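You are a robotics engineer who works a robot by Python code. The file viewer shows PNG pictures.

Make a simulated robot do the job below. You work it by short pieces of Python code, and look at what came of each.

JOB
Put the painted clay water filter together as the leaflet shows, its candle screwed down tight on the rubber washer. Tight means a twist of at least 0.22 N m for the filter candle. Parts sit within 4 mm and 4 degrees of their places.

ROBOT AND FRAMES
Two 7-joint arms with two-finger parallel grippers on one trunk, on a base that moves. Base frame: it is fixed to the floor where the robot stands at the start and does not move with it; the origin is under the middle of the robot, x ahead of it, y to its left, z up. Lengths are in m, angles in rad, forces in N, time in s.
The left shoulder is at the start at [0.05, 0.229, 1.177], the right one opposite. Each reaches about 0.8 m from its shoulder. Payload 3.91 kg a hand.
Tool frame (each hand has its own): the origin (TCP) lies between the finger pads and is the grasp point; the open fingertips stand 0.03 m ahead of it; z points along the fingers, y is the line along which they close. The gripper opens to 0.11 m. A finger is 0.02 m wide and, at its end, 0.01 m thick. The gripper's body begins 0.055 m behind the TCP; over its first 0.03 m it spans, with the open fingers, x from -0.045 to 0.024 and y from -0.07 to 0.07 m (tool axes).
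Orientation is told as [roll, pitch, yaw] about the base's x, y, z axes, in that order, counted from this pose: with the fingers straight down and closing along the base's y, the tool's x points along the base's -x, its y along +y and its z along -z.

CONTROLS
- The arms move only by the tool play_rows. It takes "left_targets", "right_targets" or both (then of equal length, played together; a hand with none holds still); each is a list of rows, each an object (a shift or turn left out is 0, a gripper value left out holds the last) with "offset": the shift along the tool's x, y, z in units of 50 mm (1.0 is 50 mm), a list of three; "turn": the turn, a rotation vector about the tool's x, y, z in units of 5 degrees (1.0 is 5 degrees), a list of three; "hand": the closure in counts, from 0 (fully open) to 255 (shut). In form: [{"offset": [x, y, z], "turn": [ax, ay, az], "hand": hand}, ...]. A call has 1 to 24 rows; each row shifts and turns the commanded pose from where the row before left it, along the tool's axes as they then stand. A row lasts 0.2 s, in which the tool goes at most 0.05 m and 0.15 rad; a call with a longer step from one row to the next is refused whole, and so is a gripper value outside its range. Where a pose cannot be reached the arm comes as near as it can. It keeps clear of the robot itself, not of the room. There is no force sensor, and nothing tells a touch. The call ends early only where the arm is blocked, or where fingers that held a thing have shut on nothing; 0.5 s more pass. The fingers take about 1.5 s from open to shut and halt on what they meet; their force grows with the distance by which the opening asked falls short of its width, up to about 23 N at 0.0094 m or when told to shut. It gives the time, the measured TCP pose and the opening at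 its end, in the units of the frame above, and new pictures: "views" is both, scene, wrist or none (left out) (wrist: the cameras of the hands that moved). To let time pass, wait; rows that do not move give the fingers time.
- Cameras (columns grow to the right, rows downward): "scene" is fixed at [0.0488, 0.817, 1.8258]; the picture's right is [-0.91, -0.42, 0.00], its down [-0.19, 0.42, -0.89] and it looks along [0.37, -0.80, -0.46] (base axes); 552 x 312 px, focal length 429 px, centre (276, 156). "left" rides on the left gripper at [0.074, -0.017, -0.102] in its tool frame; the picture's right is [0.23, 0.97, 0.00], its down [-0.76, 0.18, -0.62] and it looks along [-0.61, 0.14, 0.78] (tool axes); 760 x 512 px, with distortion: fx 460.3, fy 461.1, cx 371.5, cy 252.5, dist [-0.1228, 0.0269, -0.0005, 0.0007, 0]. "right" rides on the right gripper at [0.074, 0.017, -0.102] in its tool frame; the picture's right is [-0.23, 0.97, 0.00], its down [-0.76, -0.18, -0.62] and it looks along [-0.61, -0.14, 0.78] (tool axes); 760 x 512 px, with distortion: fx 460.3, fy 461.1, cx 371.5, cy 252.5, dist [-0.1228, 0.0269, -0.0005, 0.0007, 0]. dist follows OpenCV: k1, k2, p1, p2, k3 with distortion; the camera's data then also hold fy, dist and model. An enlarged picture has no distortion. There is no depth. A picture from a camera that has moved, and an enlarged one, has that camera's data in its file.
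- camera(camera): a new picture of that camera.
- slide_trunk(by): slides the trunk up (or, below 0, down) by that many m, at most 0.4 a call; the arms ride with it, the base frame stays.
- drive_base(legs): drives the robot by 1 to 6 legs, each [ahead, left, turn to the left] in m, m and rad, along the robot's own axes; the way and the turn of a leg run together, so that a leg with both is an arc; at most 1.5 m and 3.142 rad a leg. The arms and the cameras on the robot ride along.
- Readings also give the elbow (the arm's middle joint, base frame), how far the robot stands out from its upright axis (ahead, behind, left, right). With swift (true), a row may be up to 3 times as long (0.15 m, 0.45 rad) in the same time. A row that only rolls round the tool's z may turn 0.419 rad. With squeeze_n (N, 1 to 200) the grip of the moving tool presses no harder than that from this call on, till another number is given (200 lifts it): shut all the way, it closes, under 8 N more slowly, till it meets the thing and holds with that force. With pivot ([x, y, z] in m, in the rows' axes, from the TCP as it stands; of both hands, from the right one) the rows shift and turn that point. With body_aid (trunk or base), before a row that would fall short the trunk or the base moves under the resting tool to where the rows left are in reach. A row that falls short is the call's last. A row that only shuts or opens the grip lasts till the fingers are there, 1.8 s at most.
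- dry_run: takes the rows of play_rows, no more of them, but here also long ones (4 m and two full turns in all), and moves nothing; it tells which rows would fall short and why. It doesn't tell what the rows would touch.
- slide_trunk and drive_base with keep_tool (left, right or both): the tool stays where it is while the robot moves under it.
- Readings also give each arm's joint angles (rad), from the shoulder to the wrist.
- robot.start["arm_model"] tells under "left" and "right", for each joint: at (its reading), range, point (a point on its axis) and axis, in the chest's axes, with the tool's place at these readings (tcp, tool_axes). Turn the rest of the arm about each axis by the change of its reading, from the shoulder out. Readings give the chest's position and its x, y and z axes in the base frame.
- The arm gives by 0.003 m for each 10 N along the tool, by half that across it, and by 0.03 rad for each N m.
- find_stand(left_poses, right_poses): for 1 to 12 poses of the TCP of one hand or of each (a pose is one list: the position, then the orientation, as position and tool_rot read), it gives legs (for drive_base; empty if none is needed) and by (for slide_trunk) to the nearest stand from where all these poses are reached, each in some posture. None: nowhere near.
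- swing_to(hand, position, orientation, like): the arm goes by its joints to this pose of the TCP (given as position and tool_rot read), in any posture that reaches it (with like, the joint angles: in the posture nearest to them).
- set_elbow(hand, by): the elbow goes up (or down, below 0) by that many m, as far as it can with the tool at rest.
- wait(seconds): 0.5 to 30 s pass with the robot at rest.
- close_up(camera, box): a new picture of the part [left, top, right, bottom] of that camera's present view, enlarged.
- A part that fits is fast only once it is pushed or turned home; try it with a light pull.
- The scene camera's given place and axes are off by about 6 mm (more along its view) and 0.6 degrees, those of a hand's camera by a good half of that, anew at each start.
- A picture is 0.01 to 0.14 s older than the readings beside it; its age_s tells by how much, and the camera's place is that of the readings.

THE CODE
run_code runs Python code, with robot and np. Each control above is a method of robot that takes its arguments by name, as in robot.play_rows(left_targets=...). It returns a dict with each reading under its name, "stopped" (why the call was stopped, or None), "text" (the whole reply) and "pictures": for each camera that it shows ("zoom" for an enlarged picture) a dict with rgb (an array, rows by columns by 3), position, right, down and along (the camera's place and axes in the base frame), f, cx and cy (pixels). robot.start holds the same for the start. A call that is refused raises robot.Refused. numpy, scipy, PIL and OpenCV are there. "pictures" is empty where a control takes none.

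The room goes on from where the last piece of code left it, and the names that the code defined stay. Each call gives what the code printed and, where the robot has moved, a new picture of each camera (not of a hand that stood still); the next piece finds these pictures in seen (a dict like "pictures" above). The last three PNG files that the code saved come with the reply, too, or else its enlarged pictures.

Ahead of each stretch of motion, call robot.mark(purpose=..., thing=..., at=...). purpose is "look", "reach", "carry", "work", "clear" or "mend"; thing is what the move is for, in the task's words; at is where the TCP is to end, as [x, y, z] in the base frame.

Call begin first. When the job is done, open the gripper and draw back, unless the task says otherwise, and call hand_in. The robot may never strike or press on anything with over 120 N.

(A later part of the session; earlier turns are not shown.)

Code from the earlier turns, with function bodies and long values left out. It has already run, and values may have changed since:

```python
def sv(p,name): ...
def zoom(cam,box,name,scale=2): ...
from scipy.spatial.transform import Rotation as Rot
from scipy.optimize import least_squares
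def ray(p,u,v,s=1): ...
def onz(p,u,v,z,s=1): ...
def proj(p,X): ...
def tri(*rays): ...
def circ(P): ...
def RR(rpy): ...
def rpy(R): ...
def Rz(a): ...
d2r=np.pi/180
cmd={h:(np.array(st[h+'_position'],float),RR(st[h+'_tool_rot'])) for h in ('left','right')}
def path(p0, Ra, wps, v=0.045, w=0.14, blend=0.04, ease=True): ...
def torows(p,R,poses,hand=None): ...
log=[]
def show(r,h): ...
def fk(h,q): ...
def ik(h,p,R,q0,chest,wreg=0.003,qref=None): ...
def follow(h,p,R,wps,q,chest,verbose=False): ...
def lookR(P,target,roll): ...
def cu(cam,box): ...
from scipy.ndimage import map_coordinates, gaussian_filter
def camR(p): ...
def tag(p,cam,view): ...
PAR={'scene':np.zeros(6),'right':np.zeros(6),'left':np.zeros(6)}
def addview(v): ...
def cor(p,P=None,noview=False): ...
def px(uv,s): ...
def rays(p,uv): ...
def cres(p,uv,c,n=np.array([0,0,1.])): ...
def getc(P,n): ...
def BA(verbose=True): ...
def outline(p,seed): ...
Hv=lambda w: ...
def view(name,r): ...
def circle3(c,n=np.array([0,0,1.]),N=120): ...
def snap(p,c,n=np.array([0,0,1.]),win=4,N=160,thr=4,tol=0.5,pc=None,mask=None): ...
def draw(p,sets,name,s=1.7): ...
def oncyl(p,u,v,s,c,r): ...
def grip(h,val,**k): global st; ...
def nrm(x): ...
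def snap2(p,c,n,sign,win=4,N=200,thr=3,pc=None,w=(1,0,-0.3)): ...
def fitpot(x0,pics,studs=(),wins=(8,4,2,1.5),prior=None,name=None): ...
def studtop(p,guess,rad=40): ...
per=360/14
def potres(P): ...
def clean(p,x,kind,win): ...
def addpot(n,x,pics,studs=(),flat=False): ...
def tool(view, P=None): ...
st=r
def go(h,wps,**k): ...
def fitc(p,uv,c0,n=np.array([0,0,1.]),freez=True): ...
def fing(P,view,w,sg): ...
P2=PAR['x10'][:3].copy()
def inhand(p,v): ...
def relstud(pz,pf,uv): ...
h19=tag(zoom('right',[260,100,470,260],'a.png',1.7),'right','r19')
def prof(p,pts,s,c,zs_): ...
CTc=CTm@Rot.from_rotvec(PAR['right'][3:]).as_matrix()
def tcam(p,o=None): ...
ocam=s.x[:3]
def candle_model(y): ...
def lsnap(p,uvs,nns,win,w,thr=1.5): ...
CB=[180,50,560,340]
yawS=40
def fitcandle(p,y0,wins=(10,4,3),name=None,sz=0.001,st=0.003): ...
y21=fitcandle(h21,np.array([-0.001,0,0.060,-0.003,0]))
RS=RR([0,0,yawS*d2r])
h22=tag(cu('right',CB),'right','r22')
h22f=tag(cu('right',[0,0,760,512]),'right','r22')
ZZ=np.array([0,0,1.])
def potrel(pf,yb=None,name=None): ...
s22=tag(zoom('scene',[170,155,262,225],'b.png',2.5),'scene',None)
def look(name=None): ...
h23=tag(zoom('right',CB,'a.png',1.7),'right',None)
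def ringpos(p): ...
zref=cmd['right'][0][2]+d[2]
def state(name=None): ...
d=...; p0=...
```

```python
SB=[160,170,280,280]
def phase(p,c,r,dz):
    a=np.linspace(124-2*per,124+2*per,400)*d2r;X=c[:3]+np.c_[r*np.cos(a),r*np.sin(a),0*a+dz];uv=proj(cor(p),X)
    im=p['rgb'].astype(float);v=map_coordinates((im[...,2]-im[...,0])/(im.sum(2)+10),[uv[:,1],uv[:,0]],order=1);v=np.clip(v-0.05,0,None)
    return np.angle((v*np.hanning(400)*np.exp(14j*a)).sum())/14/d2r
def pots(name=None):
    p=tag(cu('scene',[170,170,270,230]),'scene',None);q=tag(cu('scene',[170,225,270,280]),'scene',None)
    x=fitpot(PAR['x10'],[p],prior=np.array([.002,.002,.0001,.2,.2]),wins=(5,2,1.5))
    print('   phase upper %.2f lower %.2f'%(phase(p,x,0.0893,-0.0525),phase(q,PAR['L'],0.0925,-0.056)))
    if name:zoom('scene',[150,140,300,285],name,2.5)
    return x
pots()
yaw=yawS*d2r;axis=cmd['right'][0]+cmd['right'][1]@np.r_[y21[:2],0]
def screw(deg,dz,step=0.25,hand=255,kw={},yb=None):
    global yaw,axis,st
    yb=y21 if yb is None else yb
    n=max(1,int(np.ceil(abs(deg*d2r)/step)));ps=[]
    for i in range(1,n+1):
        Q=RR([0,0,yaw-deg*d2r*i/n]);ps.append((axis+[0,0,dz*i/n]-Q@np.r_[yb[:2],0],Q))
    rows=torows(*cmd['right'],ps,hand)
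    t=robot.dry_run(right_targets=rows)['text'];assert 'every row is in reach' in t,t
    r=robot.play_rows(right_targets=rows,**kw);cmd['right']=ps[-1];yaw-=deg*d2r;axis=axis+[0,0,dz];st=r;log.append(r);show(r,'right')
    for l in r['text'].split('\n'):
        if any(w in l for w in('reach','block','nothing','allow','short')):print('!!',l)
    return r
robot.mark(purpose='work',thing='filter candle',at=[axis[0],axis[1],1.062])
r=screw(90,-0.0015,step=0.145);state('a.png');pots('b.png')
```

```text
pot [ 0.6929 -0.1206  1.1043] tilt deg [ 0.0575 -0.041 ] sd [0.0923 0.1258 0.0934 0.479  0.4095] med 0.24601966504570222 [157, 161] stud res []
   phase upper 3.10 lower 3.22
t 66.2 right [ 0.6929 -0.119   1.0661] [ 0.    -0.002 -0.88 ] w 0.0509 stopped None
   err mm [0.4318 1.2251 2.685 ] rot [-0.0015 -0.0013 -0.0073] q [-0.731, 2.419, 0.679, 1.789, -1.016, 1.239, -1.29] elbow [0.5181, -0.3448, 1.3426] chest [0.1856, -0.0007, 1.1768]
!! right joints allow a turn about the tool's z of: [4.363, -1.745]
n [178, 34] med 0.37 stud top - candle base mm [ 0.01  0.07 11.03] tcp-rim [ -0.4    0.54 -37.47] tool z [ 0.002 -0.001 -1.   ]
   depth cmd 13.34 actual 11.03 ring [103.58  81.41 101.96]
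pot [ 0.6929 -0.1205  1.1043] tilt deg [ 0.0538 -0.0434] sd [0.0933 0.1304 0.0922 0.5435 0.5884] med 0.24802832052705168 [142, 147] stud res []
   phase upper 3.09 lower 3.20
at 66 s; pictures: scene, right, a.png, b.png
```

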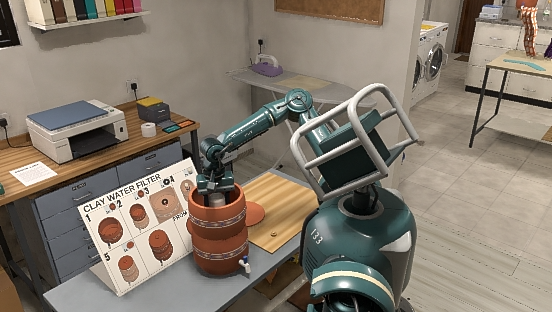

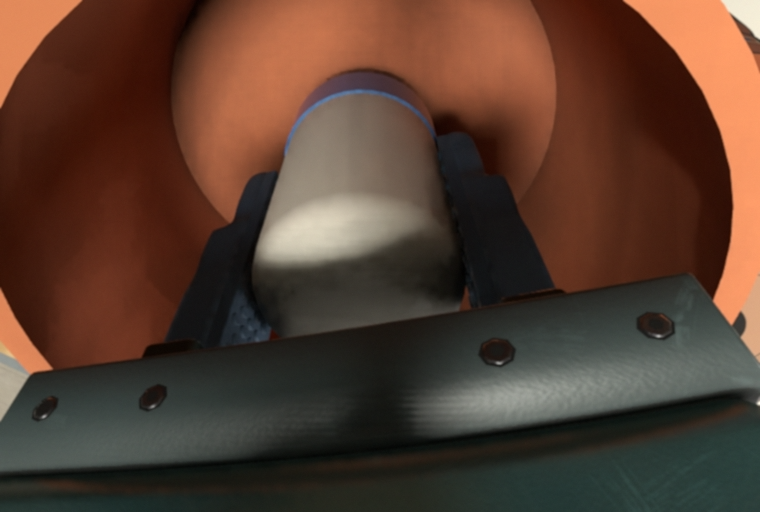

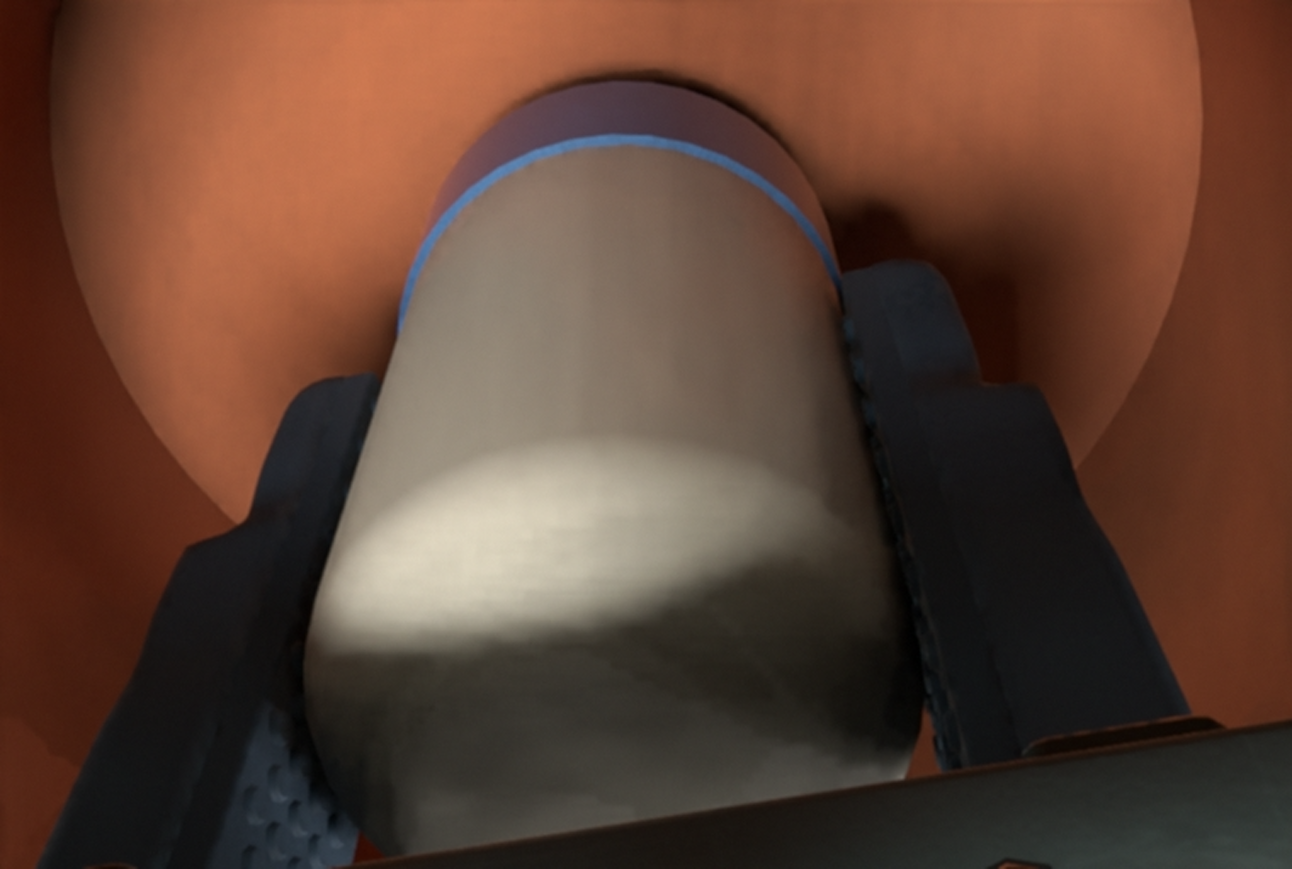

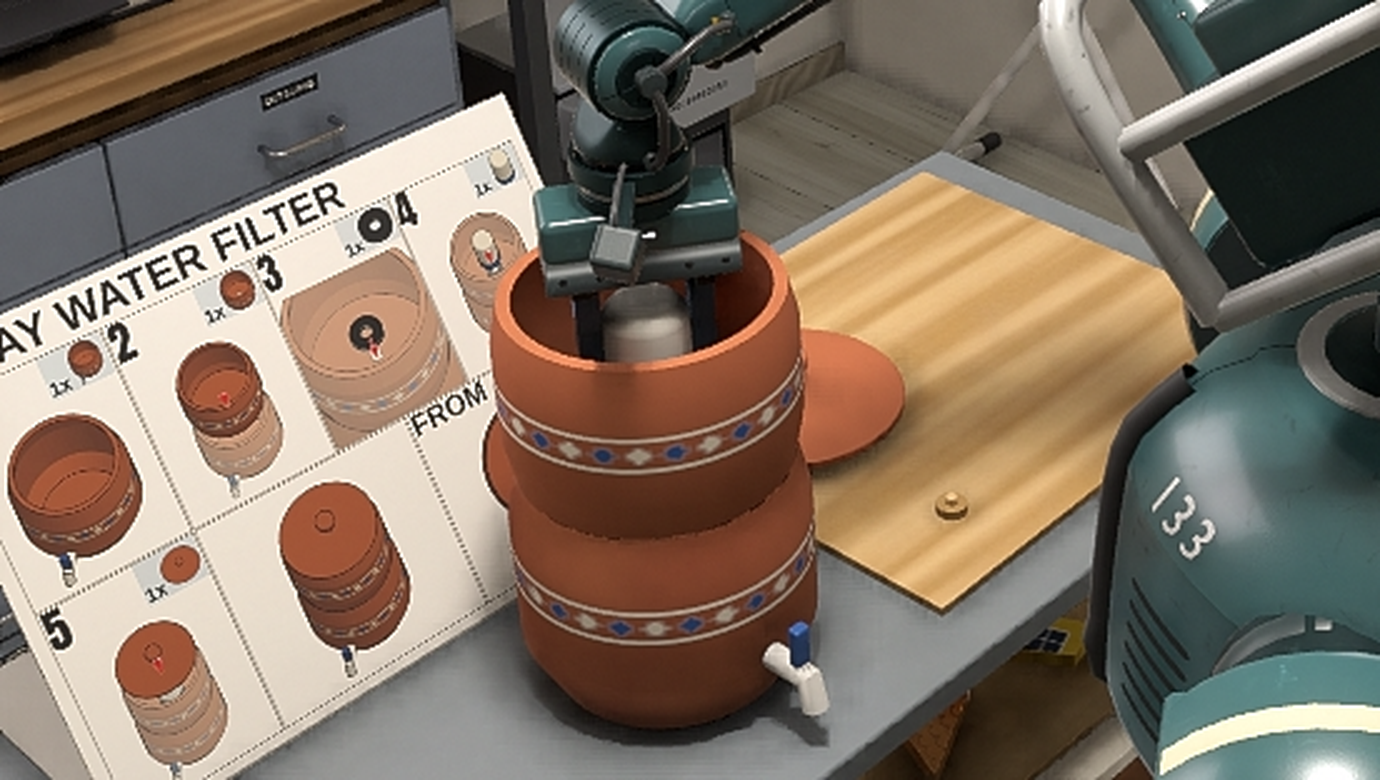

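```python
def pots(name=None):
    p=tag(cu('scene',[170,170,270,230]),'scene',None);q=tag(cu('scene',[170,225,270,280]),'scene',None)
    x=fitpot(PAR['x10'],[p],prior=np.array([.002,.002,.0001,.2,.2]),wins=(5,2,1.5))
    a,b=phase(p,x,0.0893,-0.0525),phase(q,PAR['L'],0.0925,-0.056);print('   phase upper %.2f lower %.2f'%(a,b))
    if name:zoom('scene',[150,140,300,285],name,2.5)
    return x,a,b
r=screw(120,-0.0005,step=0.145);d=state('a.png');x,a,b=pots('b.png')
```

```text
t 69.5 right [ 0.6933 -0.1186  1.0658] [-0.001 -0.002 -2.969] w 0.0509 stopped None
   err mm [-0.0569  2.2109  2.885 ] rot [ 0.0006  0.0021 -0.0019] q [-0.745, 2.412, 0.691, 1.784, -1.025, 1.244, 0.798] elbow [0.5199, -0.3444, 1.3439] chest [0.1857, -0.0001, 1.1776]
!! right joints allow a turn about the tool's z of: [2.269, -3.84]
n [171, 27] med 0.52 stud top - candle base mm [ 0.15 -0.17 11.68] tcp-rim [  0.67   0.11 -38.12] tool z [-0.0036  0.0004 -1.    ]
code55:5: RuntimeWarning: invalid value encountered in scalar divide
  col=b[55:130,c0-5:c0+5].mean(1);col=np.clip(col-0.4*col.max(),0,None);out.append(55+(col*np.arange(75)).sum()/col.sum())
   depth cmd 13.84 actual 11.68 ring [nan nan nan]
pot [ 0.6928 -0.1205  1.1042] tilt deg [ 0.0521 -0.0318] sd [0.0915 0.1271 0.0923 0.4971 0.4848] med 0.2428490182945437 [151, 158] stud res []
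   phase upper 3.07 lower 3.22
at 69 s; pictures: scene, right, a.png, b.png
```

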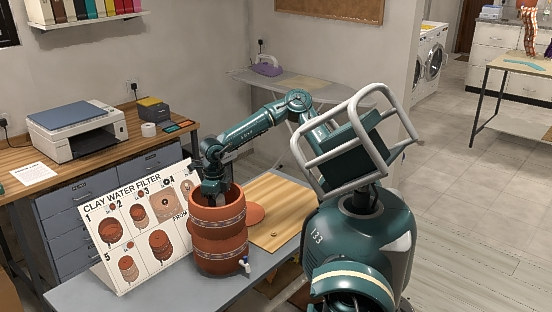

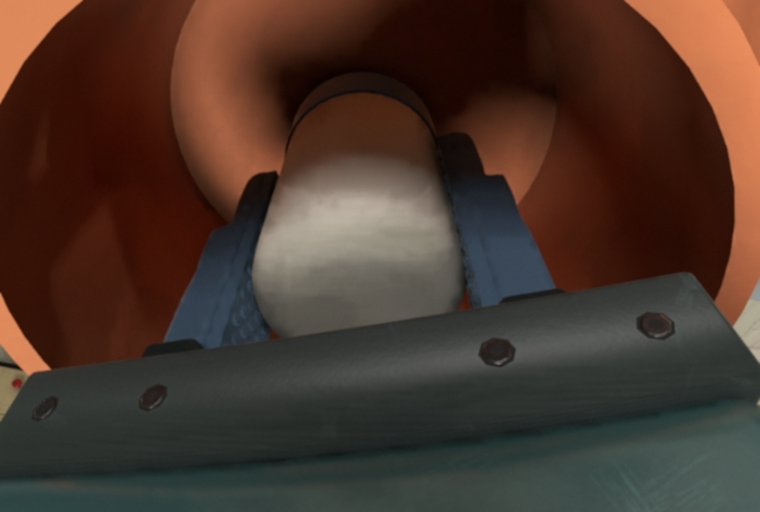

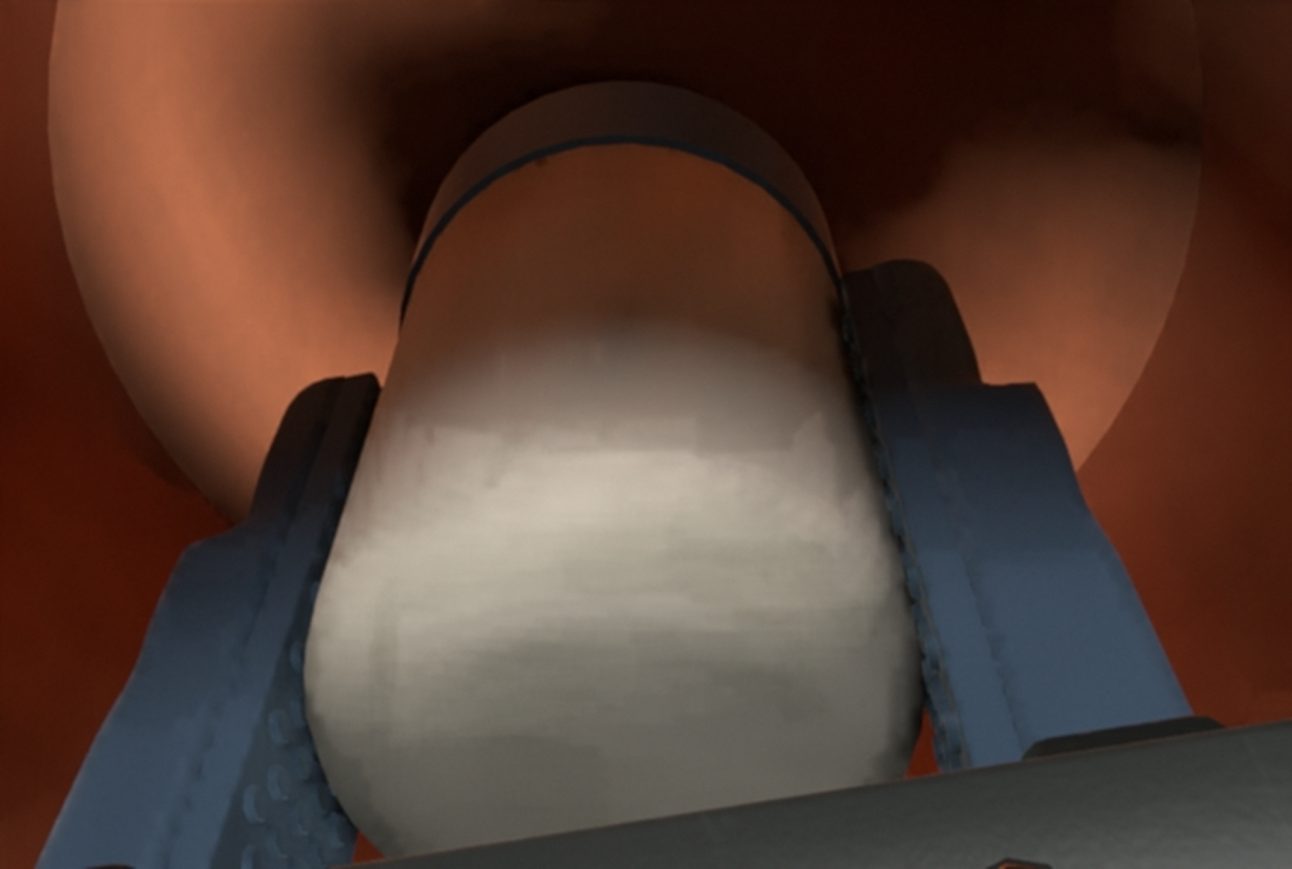

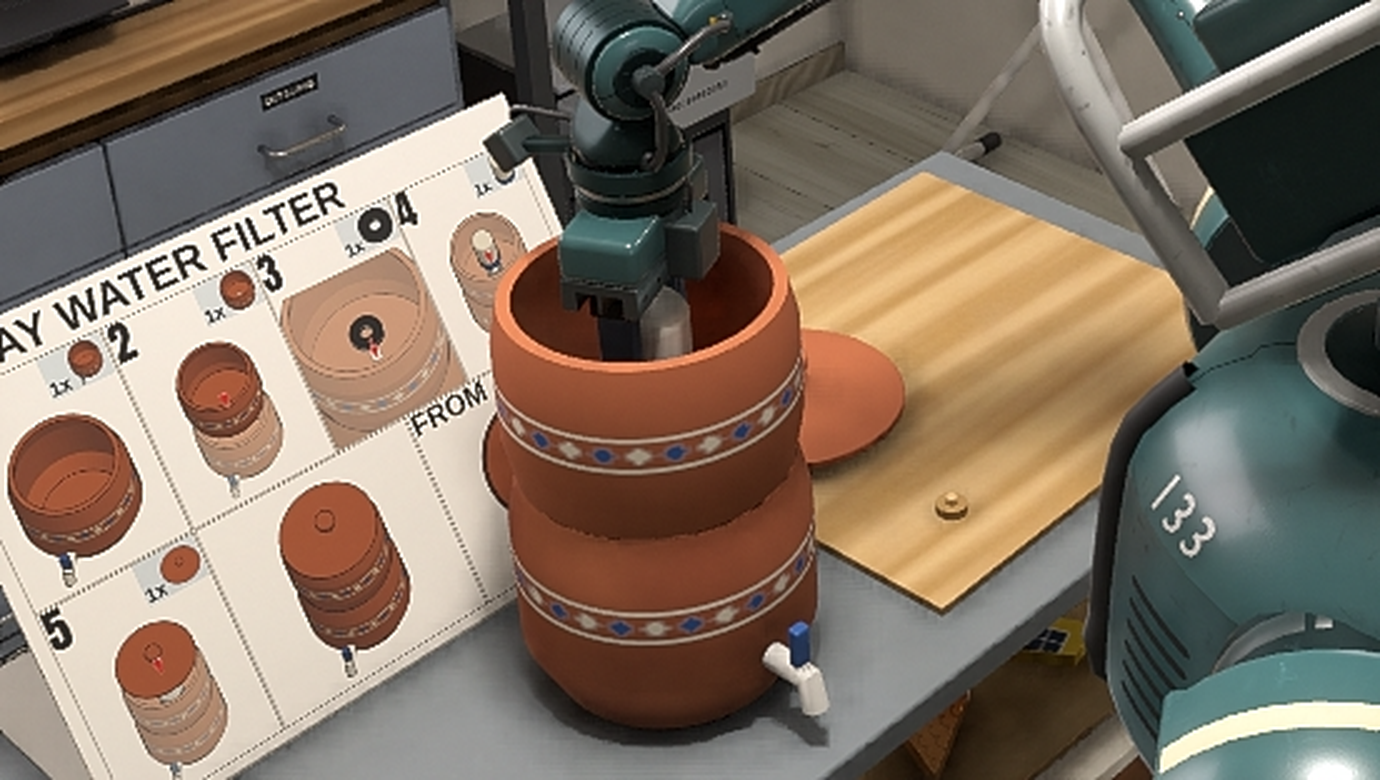

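```python
import warnings;warnings.filterwarnings('ignore')
try: r=screw(120,-0.0002,step=0.28)
except robot.Refused as e:
    print('refused',e);r=screw(120,-0.0002,step=0.145)
d=state();x,a,b=pots()
if abs(a-3.1)<0.5:
    r=grip('right',Hv(0.068));state()
    axis=cmd['right'][0].copy();Y0=np.zeros(3)
    r=screw(-330,0,step=0.415,hand=Hv(0.068),yb=Y0)
    h24=tag(cu('right',CB),'right',None);draw(h24,[],'a.png');d=state()
```

```text
t 71.4 right [ 0.6937 -0.1212  1.0653] [ 0.001 -0.003  1.217] w 0.0509 stopped None
   err mm [1.2948 0.0877 2.585 ] rot [ 0.0032 -0.0001 -0.0047] q [-0.7, 2.445, 0.623, 1.791, -0.977, 1.203, 2.873] elbow [0.5128, -0.3411, 1.3522] chest [0.1858, 0.0004, 1.1758]
!! right joints allow a turn about the tool's z of: [0.175, -5.934]
n [166, 17] med 0.42 stud top - candle base mm [ 0.02 -0.06 12.16] tcp-rim [ -0.26  -0.62 -38.59] tool z [-0.0016  0.0029 -1.    ]
   depth cmd 14.04 actual 12.16 ring [  nan 81.49   nan]
pot [ 0.6928 -0.1205  1.1043] tilt deg [ 0.0723 -0.0321] sd [0.0922 0.129  0.0924 0.5034 0.5621] med 0.2438117247816406 [144, 154] stud res []
   phase upper 3.06 lower 3.22
t 72.0 right [ 0.6935 -0.1193  1.0644] [ 0.    -0.002  1.22 ] w 0.0689 stopped None
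   err mm [1.0948 1.9877 1.685 ] rot [ 0.0019 -0.0007 -0.0017] q [-0.702, 2.447, 0.623, 1.792, -0.979, 1.199, 2.869] elbow [0.5138, -0.3406, 1.3504] chest [0.1857, 0.0006, 1.1758]
n [141, 14] med 0.42 stud top - candle base mm [ 0.49 -1.13 13.42] tcp-rim [ -0.86   0.53 -39.86] tool z [ 0.0004  0.0015 -1.    ]
   depth cmd 14.04 actual 13.42 ring [96.28 80.18   nan]
t 75.3 right [ 0.6933 -0.1189  1.0639] [ 0.004 -0.001  0.701] w 0.0689 stopped None
   err mm [0.8948 2.3877 1.185 ] rot [0.0037 0.0018 0.0029] q [-0.96, 2.274, 1.016, 1.791, -1.21, 1.428, -2.772] elbow [0.533, -0.377, 1.2911] chest [0.1862, 0.0, 1.1766]
!! right joints allow a turn about the tool's z of: [5.934, -0.175]
n [151, 15] med 0.31 stud top - candle base mm [-0.38 -0.73 12.95] tcp-rim [ -0.17   0.18 -39.39] tool z [ 0.0001  0.0047 -1.    ]
   depth cmd 14.04 actual 12.95 ring [100.18  79.92 101.62]
at 75 s; pictures: scene, right, a.png
```

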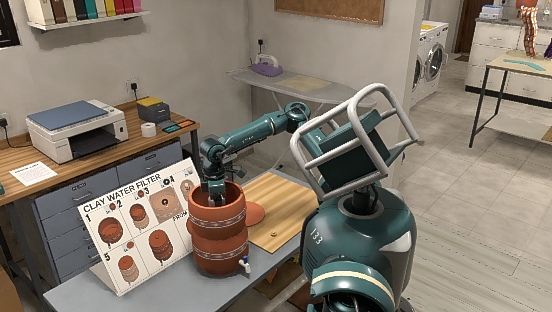

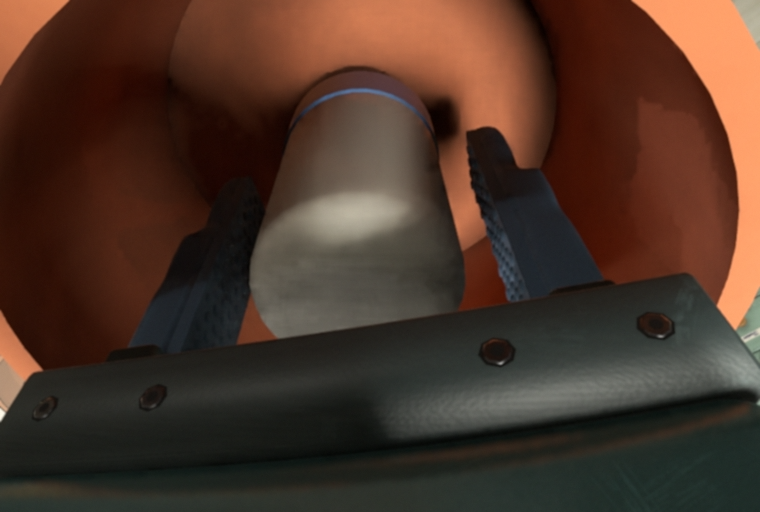

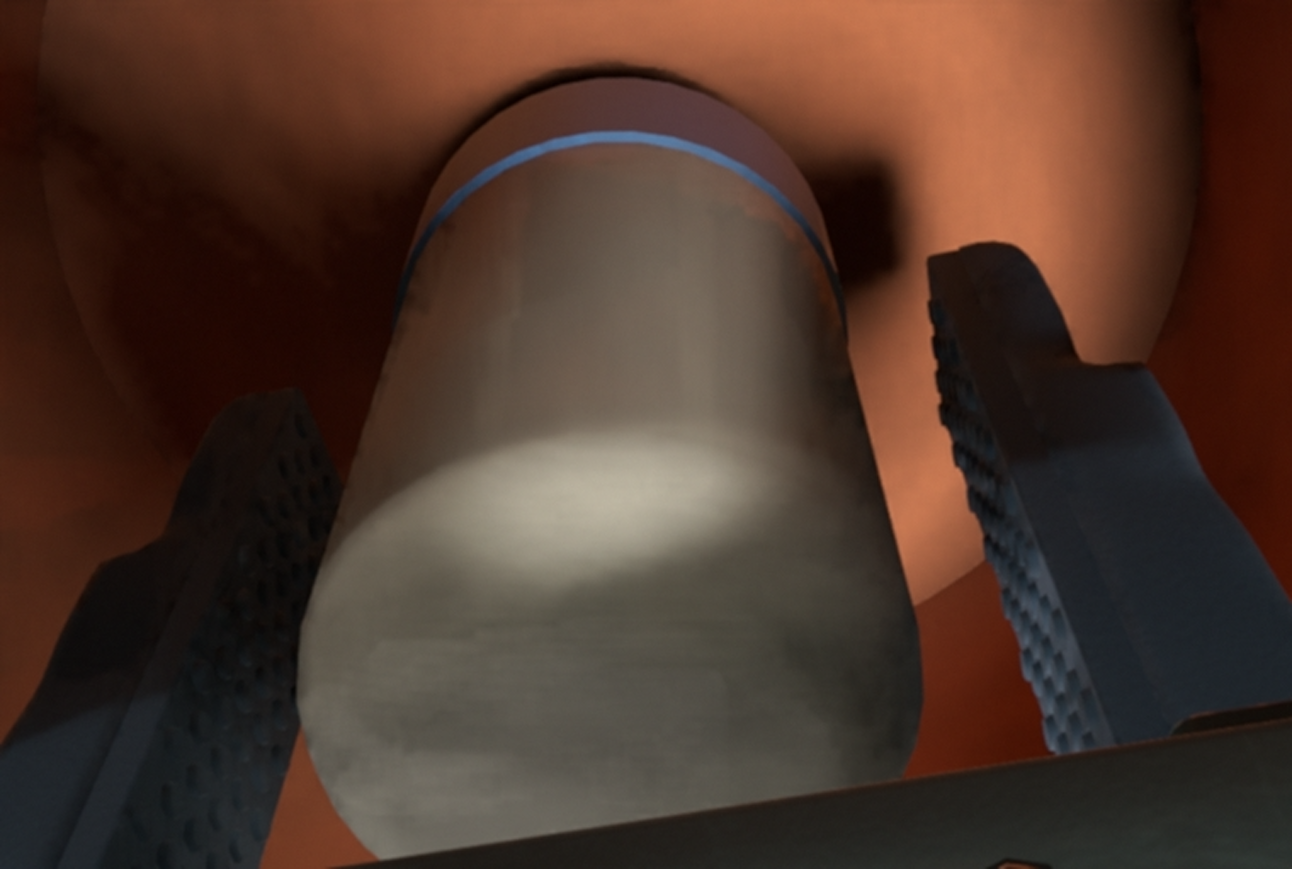

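```python
depth=0.01216
def regrip():
    global y21,zref
    r=robot.play_rows(right_targets=[{'hand':255}]*2);show(r,'right');log.append(r)
    y21=np.array([0,0,y21[2],0,0]);d=look();y21[2]-=d[2]-depth;zref-=d[2]-depth
regrip()
for i in range(3):
    r=screw(110,-0.00054-0.0007*(i==0),step=0.28);d=state('a.png');x,a,b=pots();depth=d[2]
    if abs(a-3.1)>0.4:break
```

```text
t 76.4 right [ 0.6934 -0.119   1.0637] [-0.004 -0.001  0.7  ] w 0.0514 stopped None
   err mm [0.9948 2.2877 0.985 ] rot [-0.0024 -0.0033  0.0019] q [-0.958, 2.278, 1.012, 1.791, -1.213, 1.428, -2.768] elbow [0.5349, -0.3712, 1.2898] chest [0.1862, 0.0, 1.1766]
n [152, 14] med 0.39 stud top - candle base mm [-0.24 -0.04 13.05] tcp-rim [ -0.04   0.05 -39.49] tool z [ 0.0048 -0.0001 -1.    ]
t 78.2 right [ 0.6929 -0.1193  1.0645] [-0.002 -0.001 -1.226] w 0.0514 stopped None
   err mm [0.4948 1.9877 3.025 ] rot [-0.0016  0.0015 -0.0043] q [-0.782, 2.381, 0.75, 1.787, -1.066, 1.283, -0.918] elbow [0.524, -0.3554, 1.33] chest [0.185, 0.0002, 1.1756]
!! right joints allow a turn about the tool's z of: [4.014, -2.094]
n [148, 17] med 0.37 stud top - candle base mm [ 0.09  0.14 12.76] tcp-rim [  0.02   0.08 -40.08] tool z [-0.0018 -0.0037 -1.    ]
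   depth cmd 14.39 actual 12.76 ring [101.87  80.13 100.59]
pot [ 0.6928 -0.1205  1.1042] tilt deg [ 0.0541 -0.0378] sd [0.0938 0.1303 0.0921 0.5677 0.5874] med 0.23230971223867902 [144, 141] stud res []
   phase upper 3.07 lower 3.20
t 80.0 right [ 0.6925 -0.1202  1.0641] [-0.002 -0.002  3.136] w 0.0514 stopped None
   err mm [0.0948 1.0877 3.165 ] rot [ 0.002   0.002  -0.0056] q [-0.735, 2.421, 0.67, 1.787, -1.012, 1.229, 0.974] elbow [0.5167, -0.3475, 1.3473] chest [0.1848, -0.0001, 1.1759]
!! right joints allow a turn about the tool's z of: [2.094, -4.014]
n [144, 12] med 0.35 stud top - candle base mm [ 0.04 -0.04 13.31] tcp-rim [  0.07  -0.03 -40.64] tool z [-0.002   0.0013 -1.    ]
   depth cmd 14.93 actual 13.31 ring [nan nan nan]
pot [ 0.6928 -0.1204  1.1042] tilt deg [ 0.0511 -0.0441] sd [0.0924 0.1285 0.0924 0.5134 0.5295] med 0.24176686268872088 [148, 152] stud res []
   phase upper 3.08 lower 3.21
t 81.8 right [ 0.6924 -0.1203  1.0636] [-0.003 -0.003  1.218] w 0.0514 stopped None
   err mm [-0.0052  0.9877  3.205 ] rot [ 0.0018 -0.0038 -0.0037] q [-0.717, 2.436, 0.642, 1.792, -0.998, 1.206, 2.885] elbow [0.5175, -0.3435, 1.3506] chest [0.1861, -0.0004, 1.1764]
!! right joints allow a turn about the tool's z of: [0.175, -5.934]
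n [140, 5] med 0.4 stud top - candle base mm [ 0.01  0.04 13.84] tcp-rim [ -0.09  -0.07 -41.17] tool z [ 0.0014  0.0006 -1.    ]
   depth cmd 15.47 actual 13.84 ring [  nan 80.39   nan]
pot [ 0.6928 -0.1204  1.1042] tilt deg [ 0.0628 -0.038 ] sd [0.0916 0.1281 0.0922 0.4957 0.5413] med 0.24441889947441442 [143, 155] stud res []
   phase upper 3.07 lower 3.21
at 82 s; pictures: scene, right, a.png
```

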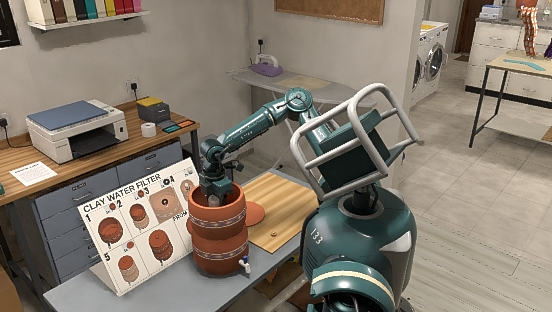

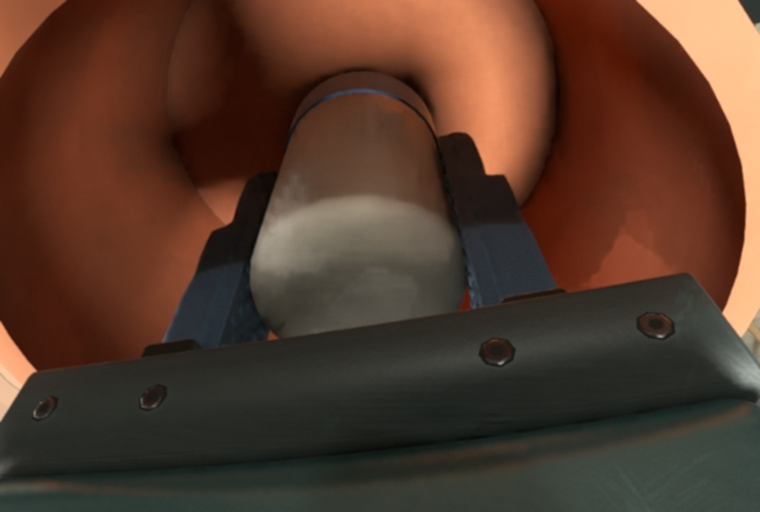

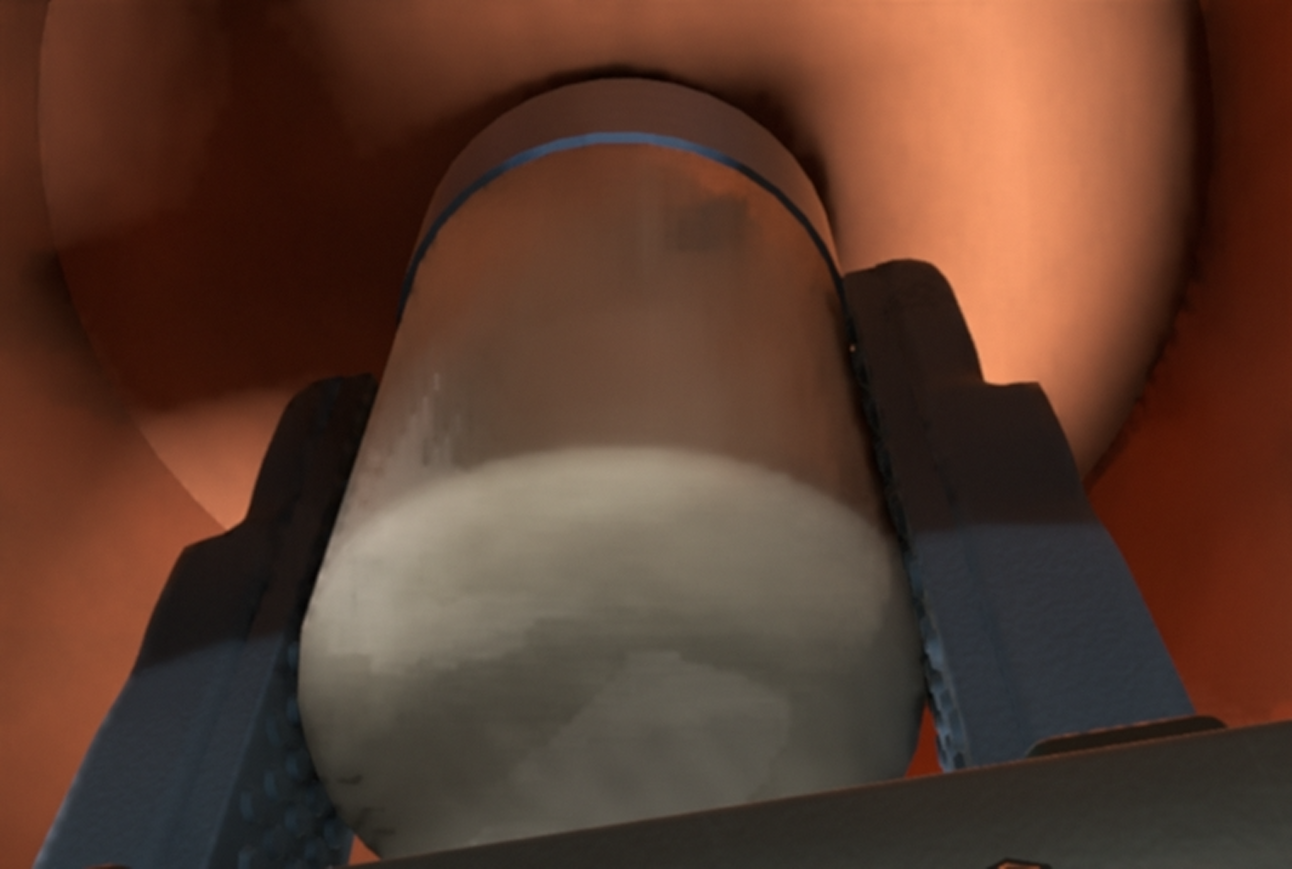

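```python
wz,_=fitc(h19,px([(285,425),(958,425),(620,131),(620,722),(400,640),(840,645)],1.7),np.r_[P2-[0,0,0.1],0.02])
sz,_=fitc(h19,px([(507,603),(688,603),(598,527),(598,680)],1.7),np.r_[P2-[0,0,0.085],0.005]);print('stud top above washer',sz-wz)
r=grip('right',Hv(0.068))
r=screw(-330,0,step=0.415,hand=Hv(0.068),yb=Y0)
regrip()
r=screw(110,-0.00054-0.0007,step=0.28);d=state('a.png');x,a,b=pots();depth=d[2]
```

```text
stud top above washer [-0.0008 -0.0008  0.0161]
t 82.6 right [ 0.692  -0.1194  1.0622] [-0.002 -0.002  1.22 ] w 0.0683 stopped None
   err mm [-0.4052  1.8877  1.805 ] rot [ 0.0012 -0.0026 -0.0017] q [-0.719, 2.435, 0.641, 1.794, -1.0, 1.204, 2.882] elbow [0.5175, -0.3435, 1.3506] chest [0.1861, -0.0001, 1.1764]
t 85.9 right [ 0.6928 -0.1206  1.0634] [-0.003 -0.004  0.701] w 0.0683 stopped None
   err mm [0.3948 0.6877 3.005 ] rot [ 0.0003 -0.005   0.0029] q [-0.934, 2.286, 0.97, 1.794, -1.197, 1.4, -2.777] elbow [0.5324, -0.3719, 1.2957] chest [0.1862, -0.0002, 1.1762]
!! right joints allow a turn about the tool's z of: [5.934, -0.175]
t 86.8 right [ 0.6927 -0.1205  1.0635] [-0.003 -0.003  0.701] w 0.0509 stopped None
   err mm [0.2948 0.7877 3.105 ] rot [-0.0004 -0.0042  0.0029] q [-0.932, 2.286, 0.97, 1.796, -1.197, 1.4, -2.777] elbow [0.5328, -0.3719, 1.2933] chest [0.1861, -0.0001, 1.1762]
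n [137, 11] med 0.45 stud top - candle base mm [ 0.24  0.19 14.45] tcp-rim [ -0.34  -0.24 -41.78] tool z [ 0.0018  0.0008 -1.    ]
t 88.6 right [ 0.694  -0.1196  1.0622] [-0.002 -0.001 -1.223] w 0.0509 stopped None
   err mm [1.5948 1.6877 3.045 ] rot [-0.0016  0.0015 -0.0013] q [-0.78, 2.388, 0.737, 1.789, -1.063, 1.267, -0.92] elbow [0.5234, -0.3543, 1.3333] chest [0.1861, -0.0003, 1.1765]
!! right joints allow a turn about the tool's z of: [4.014, -2.094]
n [134, 8] med 0.41 stud top - candle base mm [ 0.18 -0.2  14.38] tcp-rim [ -0.1    0.38 -42.32] tool z [-0.0014 -0.0032 -1.    ]
   depth cmd 16.09 actual 14.38 ring [104.65  82.7  102.55]
pot [ 0.6928 -0.1204  1.1042] tilt deg [ 0.0534 -0.0478] sd [0.0939 0.1307 0.0924 0.5544 0.5919] med 0.24403483774427698 [142, 144] stud res []
   phase upper 3.08 lower 3.20
at 89 s; pictures: scene, right, a.png
```

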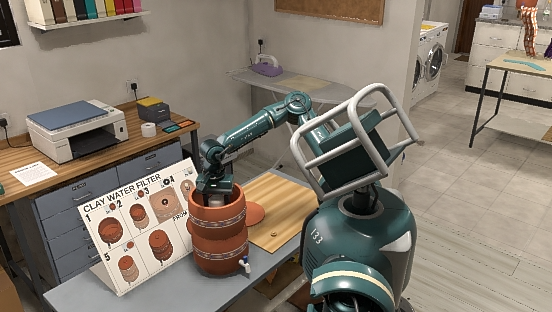

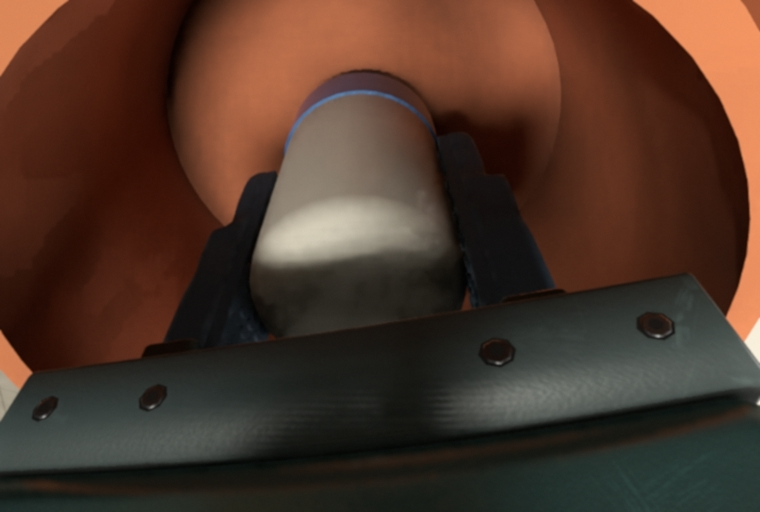

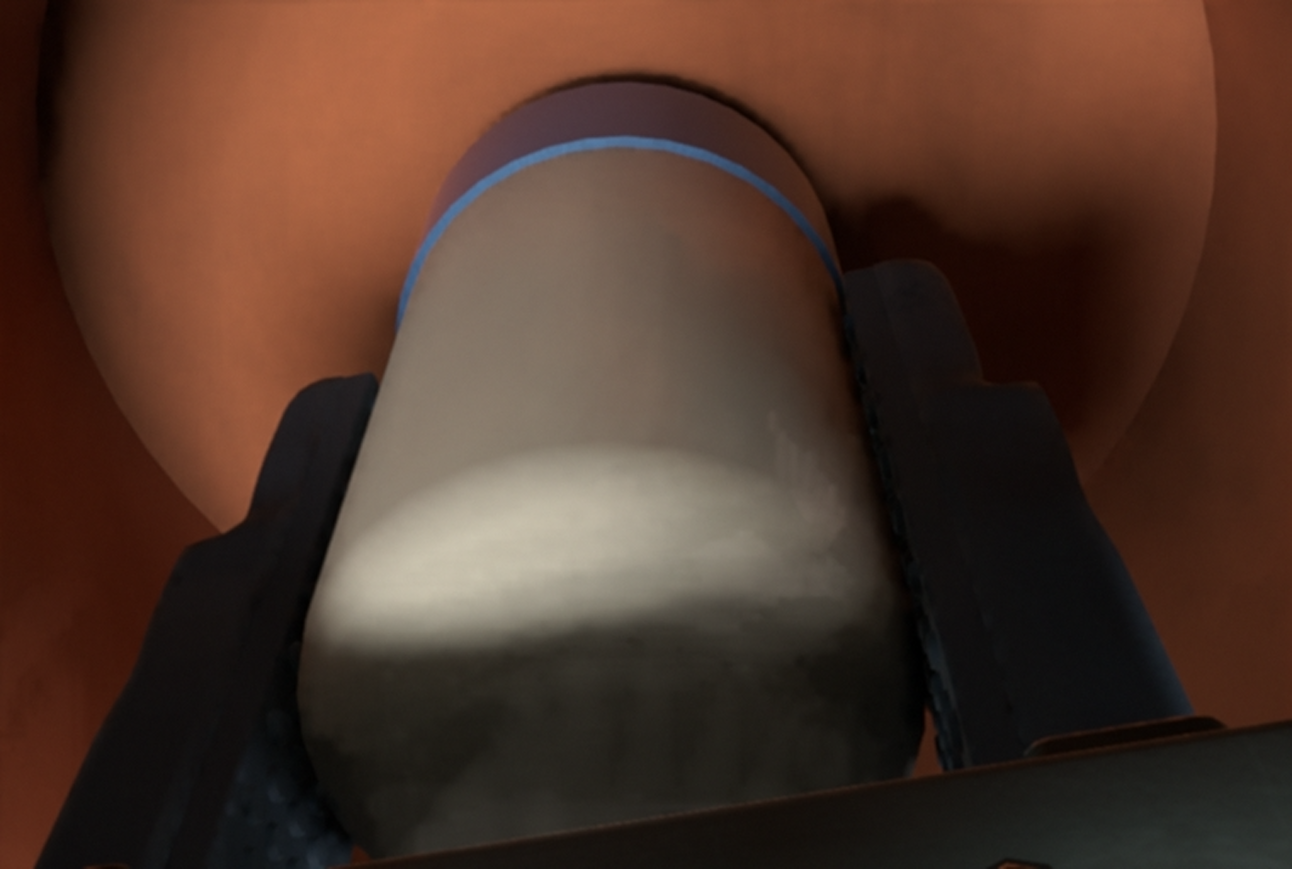

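```python
def yawlag(r): return Rot.from_matrix(RR(r['right_tool_rot'])@cmd['right'][1].T).as_rotvec()[2]
for i in range(4):
    r=screw(55,-0.00028,step=0.25);d=state('a.png');x,a,b=pots();adv=d[2]-depth;depth=d[2];print('>>> adv',round(adv*1000,2),'lag',round(yawlag(r),4))
    if abs(a-3.1)>0.4 or yawlag(r)>0.003 or adv<0.00012:break
```

```text
t 89.8 right [ 0.6944 -0.1197  1.062 ] [ 0.    -0.002 -2.182] w 0.0509 stopped None
   err mm [1.9948 1.5877 3.125 ] rot [-0.0016  0.0011 -0.0003] q [-0.764, 2.402, 0.709, 1.787, -1.044, 1.248, 0.028] elbow [0.5241, -0.3491, 1.3357] chest [0.1854, -0.0001, 1.1766]
!! right joints allow a turn about the tool's z of: [2.967, -3.142]
n [132, 4] med 0.58 stud top - candle base mm [-0.11 -0.35 14.74] tcp-rim [  0.26   0.32 -42.68] tool z [-0.0026  0.0005 -1.    ]
   depth cmd 16.37 actual 14.74 ring [104.56  82.78    nan]
pot [ 0.6928 -0.1204  1.1043] tilt deg [ 0.0569 -0.0414] sd [0.0911 0.1283 0.0933 0.4769 0.4732] med 0.24156644336068506 [144, 161] stud res []
   phase upper 3.08 lower 3.21
>>> adv 0.36 lag -0.0003
t 90.9 right [ 0.6944 -0.12    1.0617] [-0.003 -0.001  3.138] w 0.0509 stopped None
   err mm [1.9948 1.2877 3.105 ] rot [ 0.003   0.001  -0.0036] q [-0.757, 2.403, 0.7, 1.789, -1.038, 1.243, 0.986] elbow [0.5199, -0.3474, 1.3376] chest [0.1858, 0.0, 1.176]
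!! right joints allow a turn about the tool's z of: [2.094, -4.014]
n [129, 3] med 0.47 stud top - candle base mm [-0.17 -0.12 14.95] tcp-rim [  0.34   0.   -42.89] tool z [-0.0029  0.0021 -1.    ]
   depth cmd 16.65 actual 14.95 ring [nan nan nan]
pot [ 0.6927 -0.1205  1.1042] tilt deg [ 0.0527 -0.0331] sd [0.0953 0.1324 0.096  0.5106 0.5075] med 0.24122967887592636 [150, 154] stud res []
   phase upper 3.06 lower 3.21
>>> adv 0.21 lag -0.0036
t 92.2 right [ 0.6934 -0.1199  1.0608] [0.    0.001 2.176] w 0.0509 stopped None
   err mm [0.9948 1.3877 2.485 ] rot [-0.0008 -0.0006 -0.0057] q [-0.745, 2.414, 0.677, 1.791, -1.026, 1.227, 1.941] elbow [0.5176, -0.346, 1.3425] chest [0.1856, -0.0002, 1.1764]
!! right joints allow a turn about the tool's z of: [1.047, -5.061]
n [126, 0] med 0.42 stud top - candle base mm [-0.2   0.15 15.23] tcp-rim [  0.19  -0.26 -43.17] tool z [ 0.0002  0.002  -1.    ]
   depth cmd 16.93 actual 15.23 ring [nan nan nan]
pot [ 0.6927 -0.1204  1.1042] tilt deg [ 0.0662 -0.051 ] sd [0.0955 0.1326 0.0949 0.5389 0.5594] med 0.22846021332639438 [148, 144] stud res []
   phase upper 3.05 lower 3.21
>>> adv 0.29 lag -0.0057
t 93.3 right [ 0.6931 -0.1199  1.0606] [-0.001  0.002  1.218] w 0.0509 stopped None
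   err mm [0.6948 1.3877 2.565 ] rot [-0.0022 -0.0003 -0.0037] q [-0.705, 2.456, 0.609, 1.792, -0.977, 1.182, 2.869] elbow [0.5184, -0.3382, 1.3563] chest [0.1856, -0.0009, 1.1775]
!! right joints allow a turn about the tool's z of: [0.175, -5.934]
n [124, 1] med 0.46 stud top - candle base mm [ 0.06  0.29 15.48] tcp-rim [ -0.13  -0.3  -43.42] tool z [ 0.0012  0.0001 -1.    ]
   depth cmd 17.21 actual 15.48 ring [  nan 82.88   nan]
pot [ 0.6927 -0.1205  1.1042] tilt deg [ 0.0573 -0.0248] sd [0.0952 0.1328 0.0956 0.5132 0.5499] med 0.24683000632908295 [146, 153] stud res []
   phase upper 3.05 lower 3.20
>>> adv 0.24 lag -0.0037
at 93 s; pictures: scene, right, a.png
```

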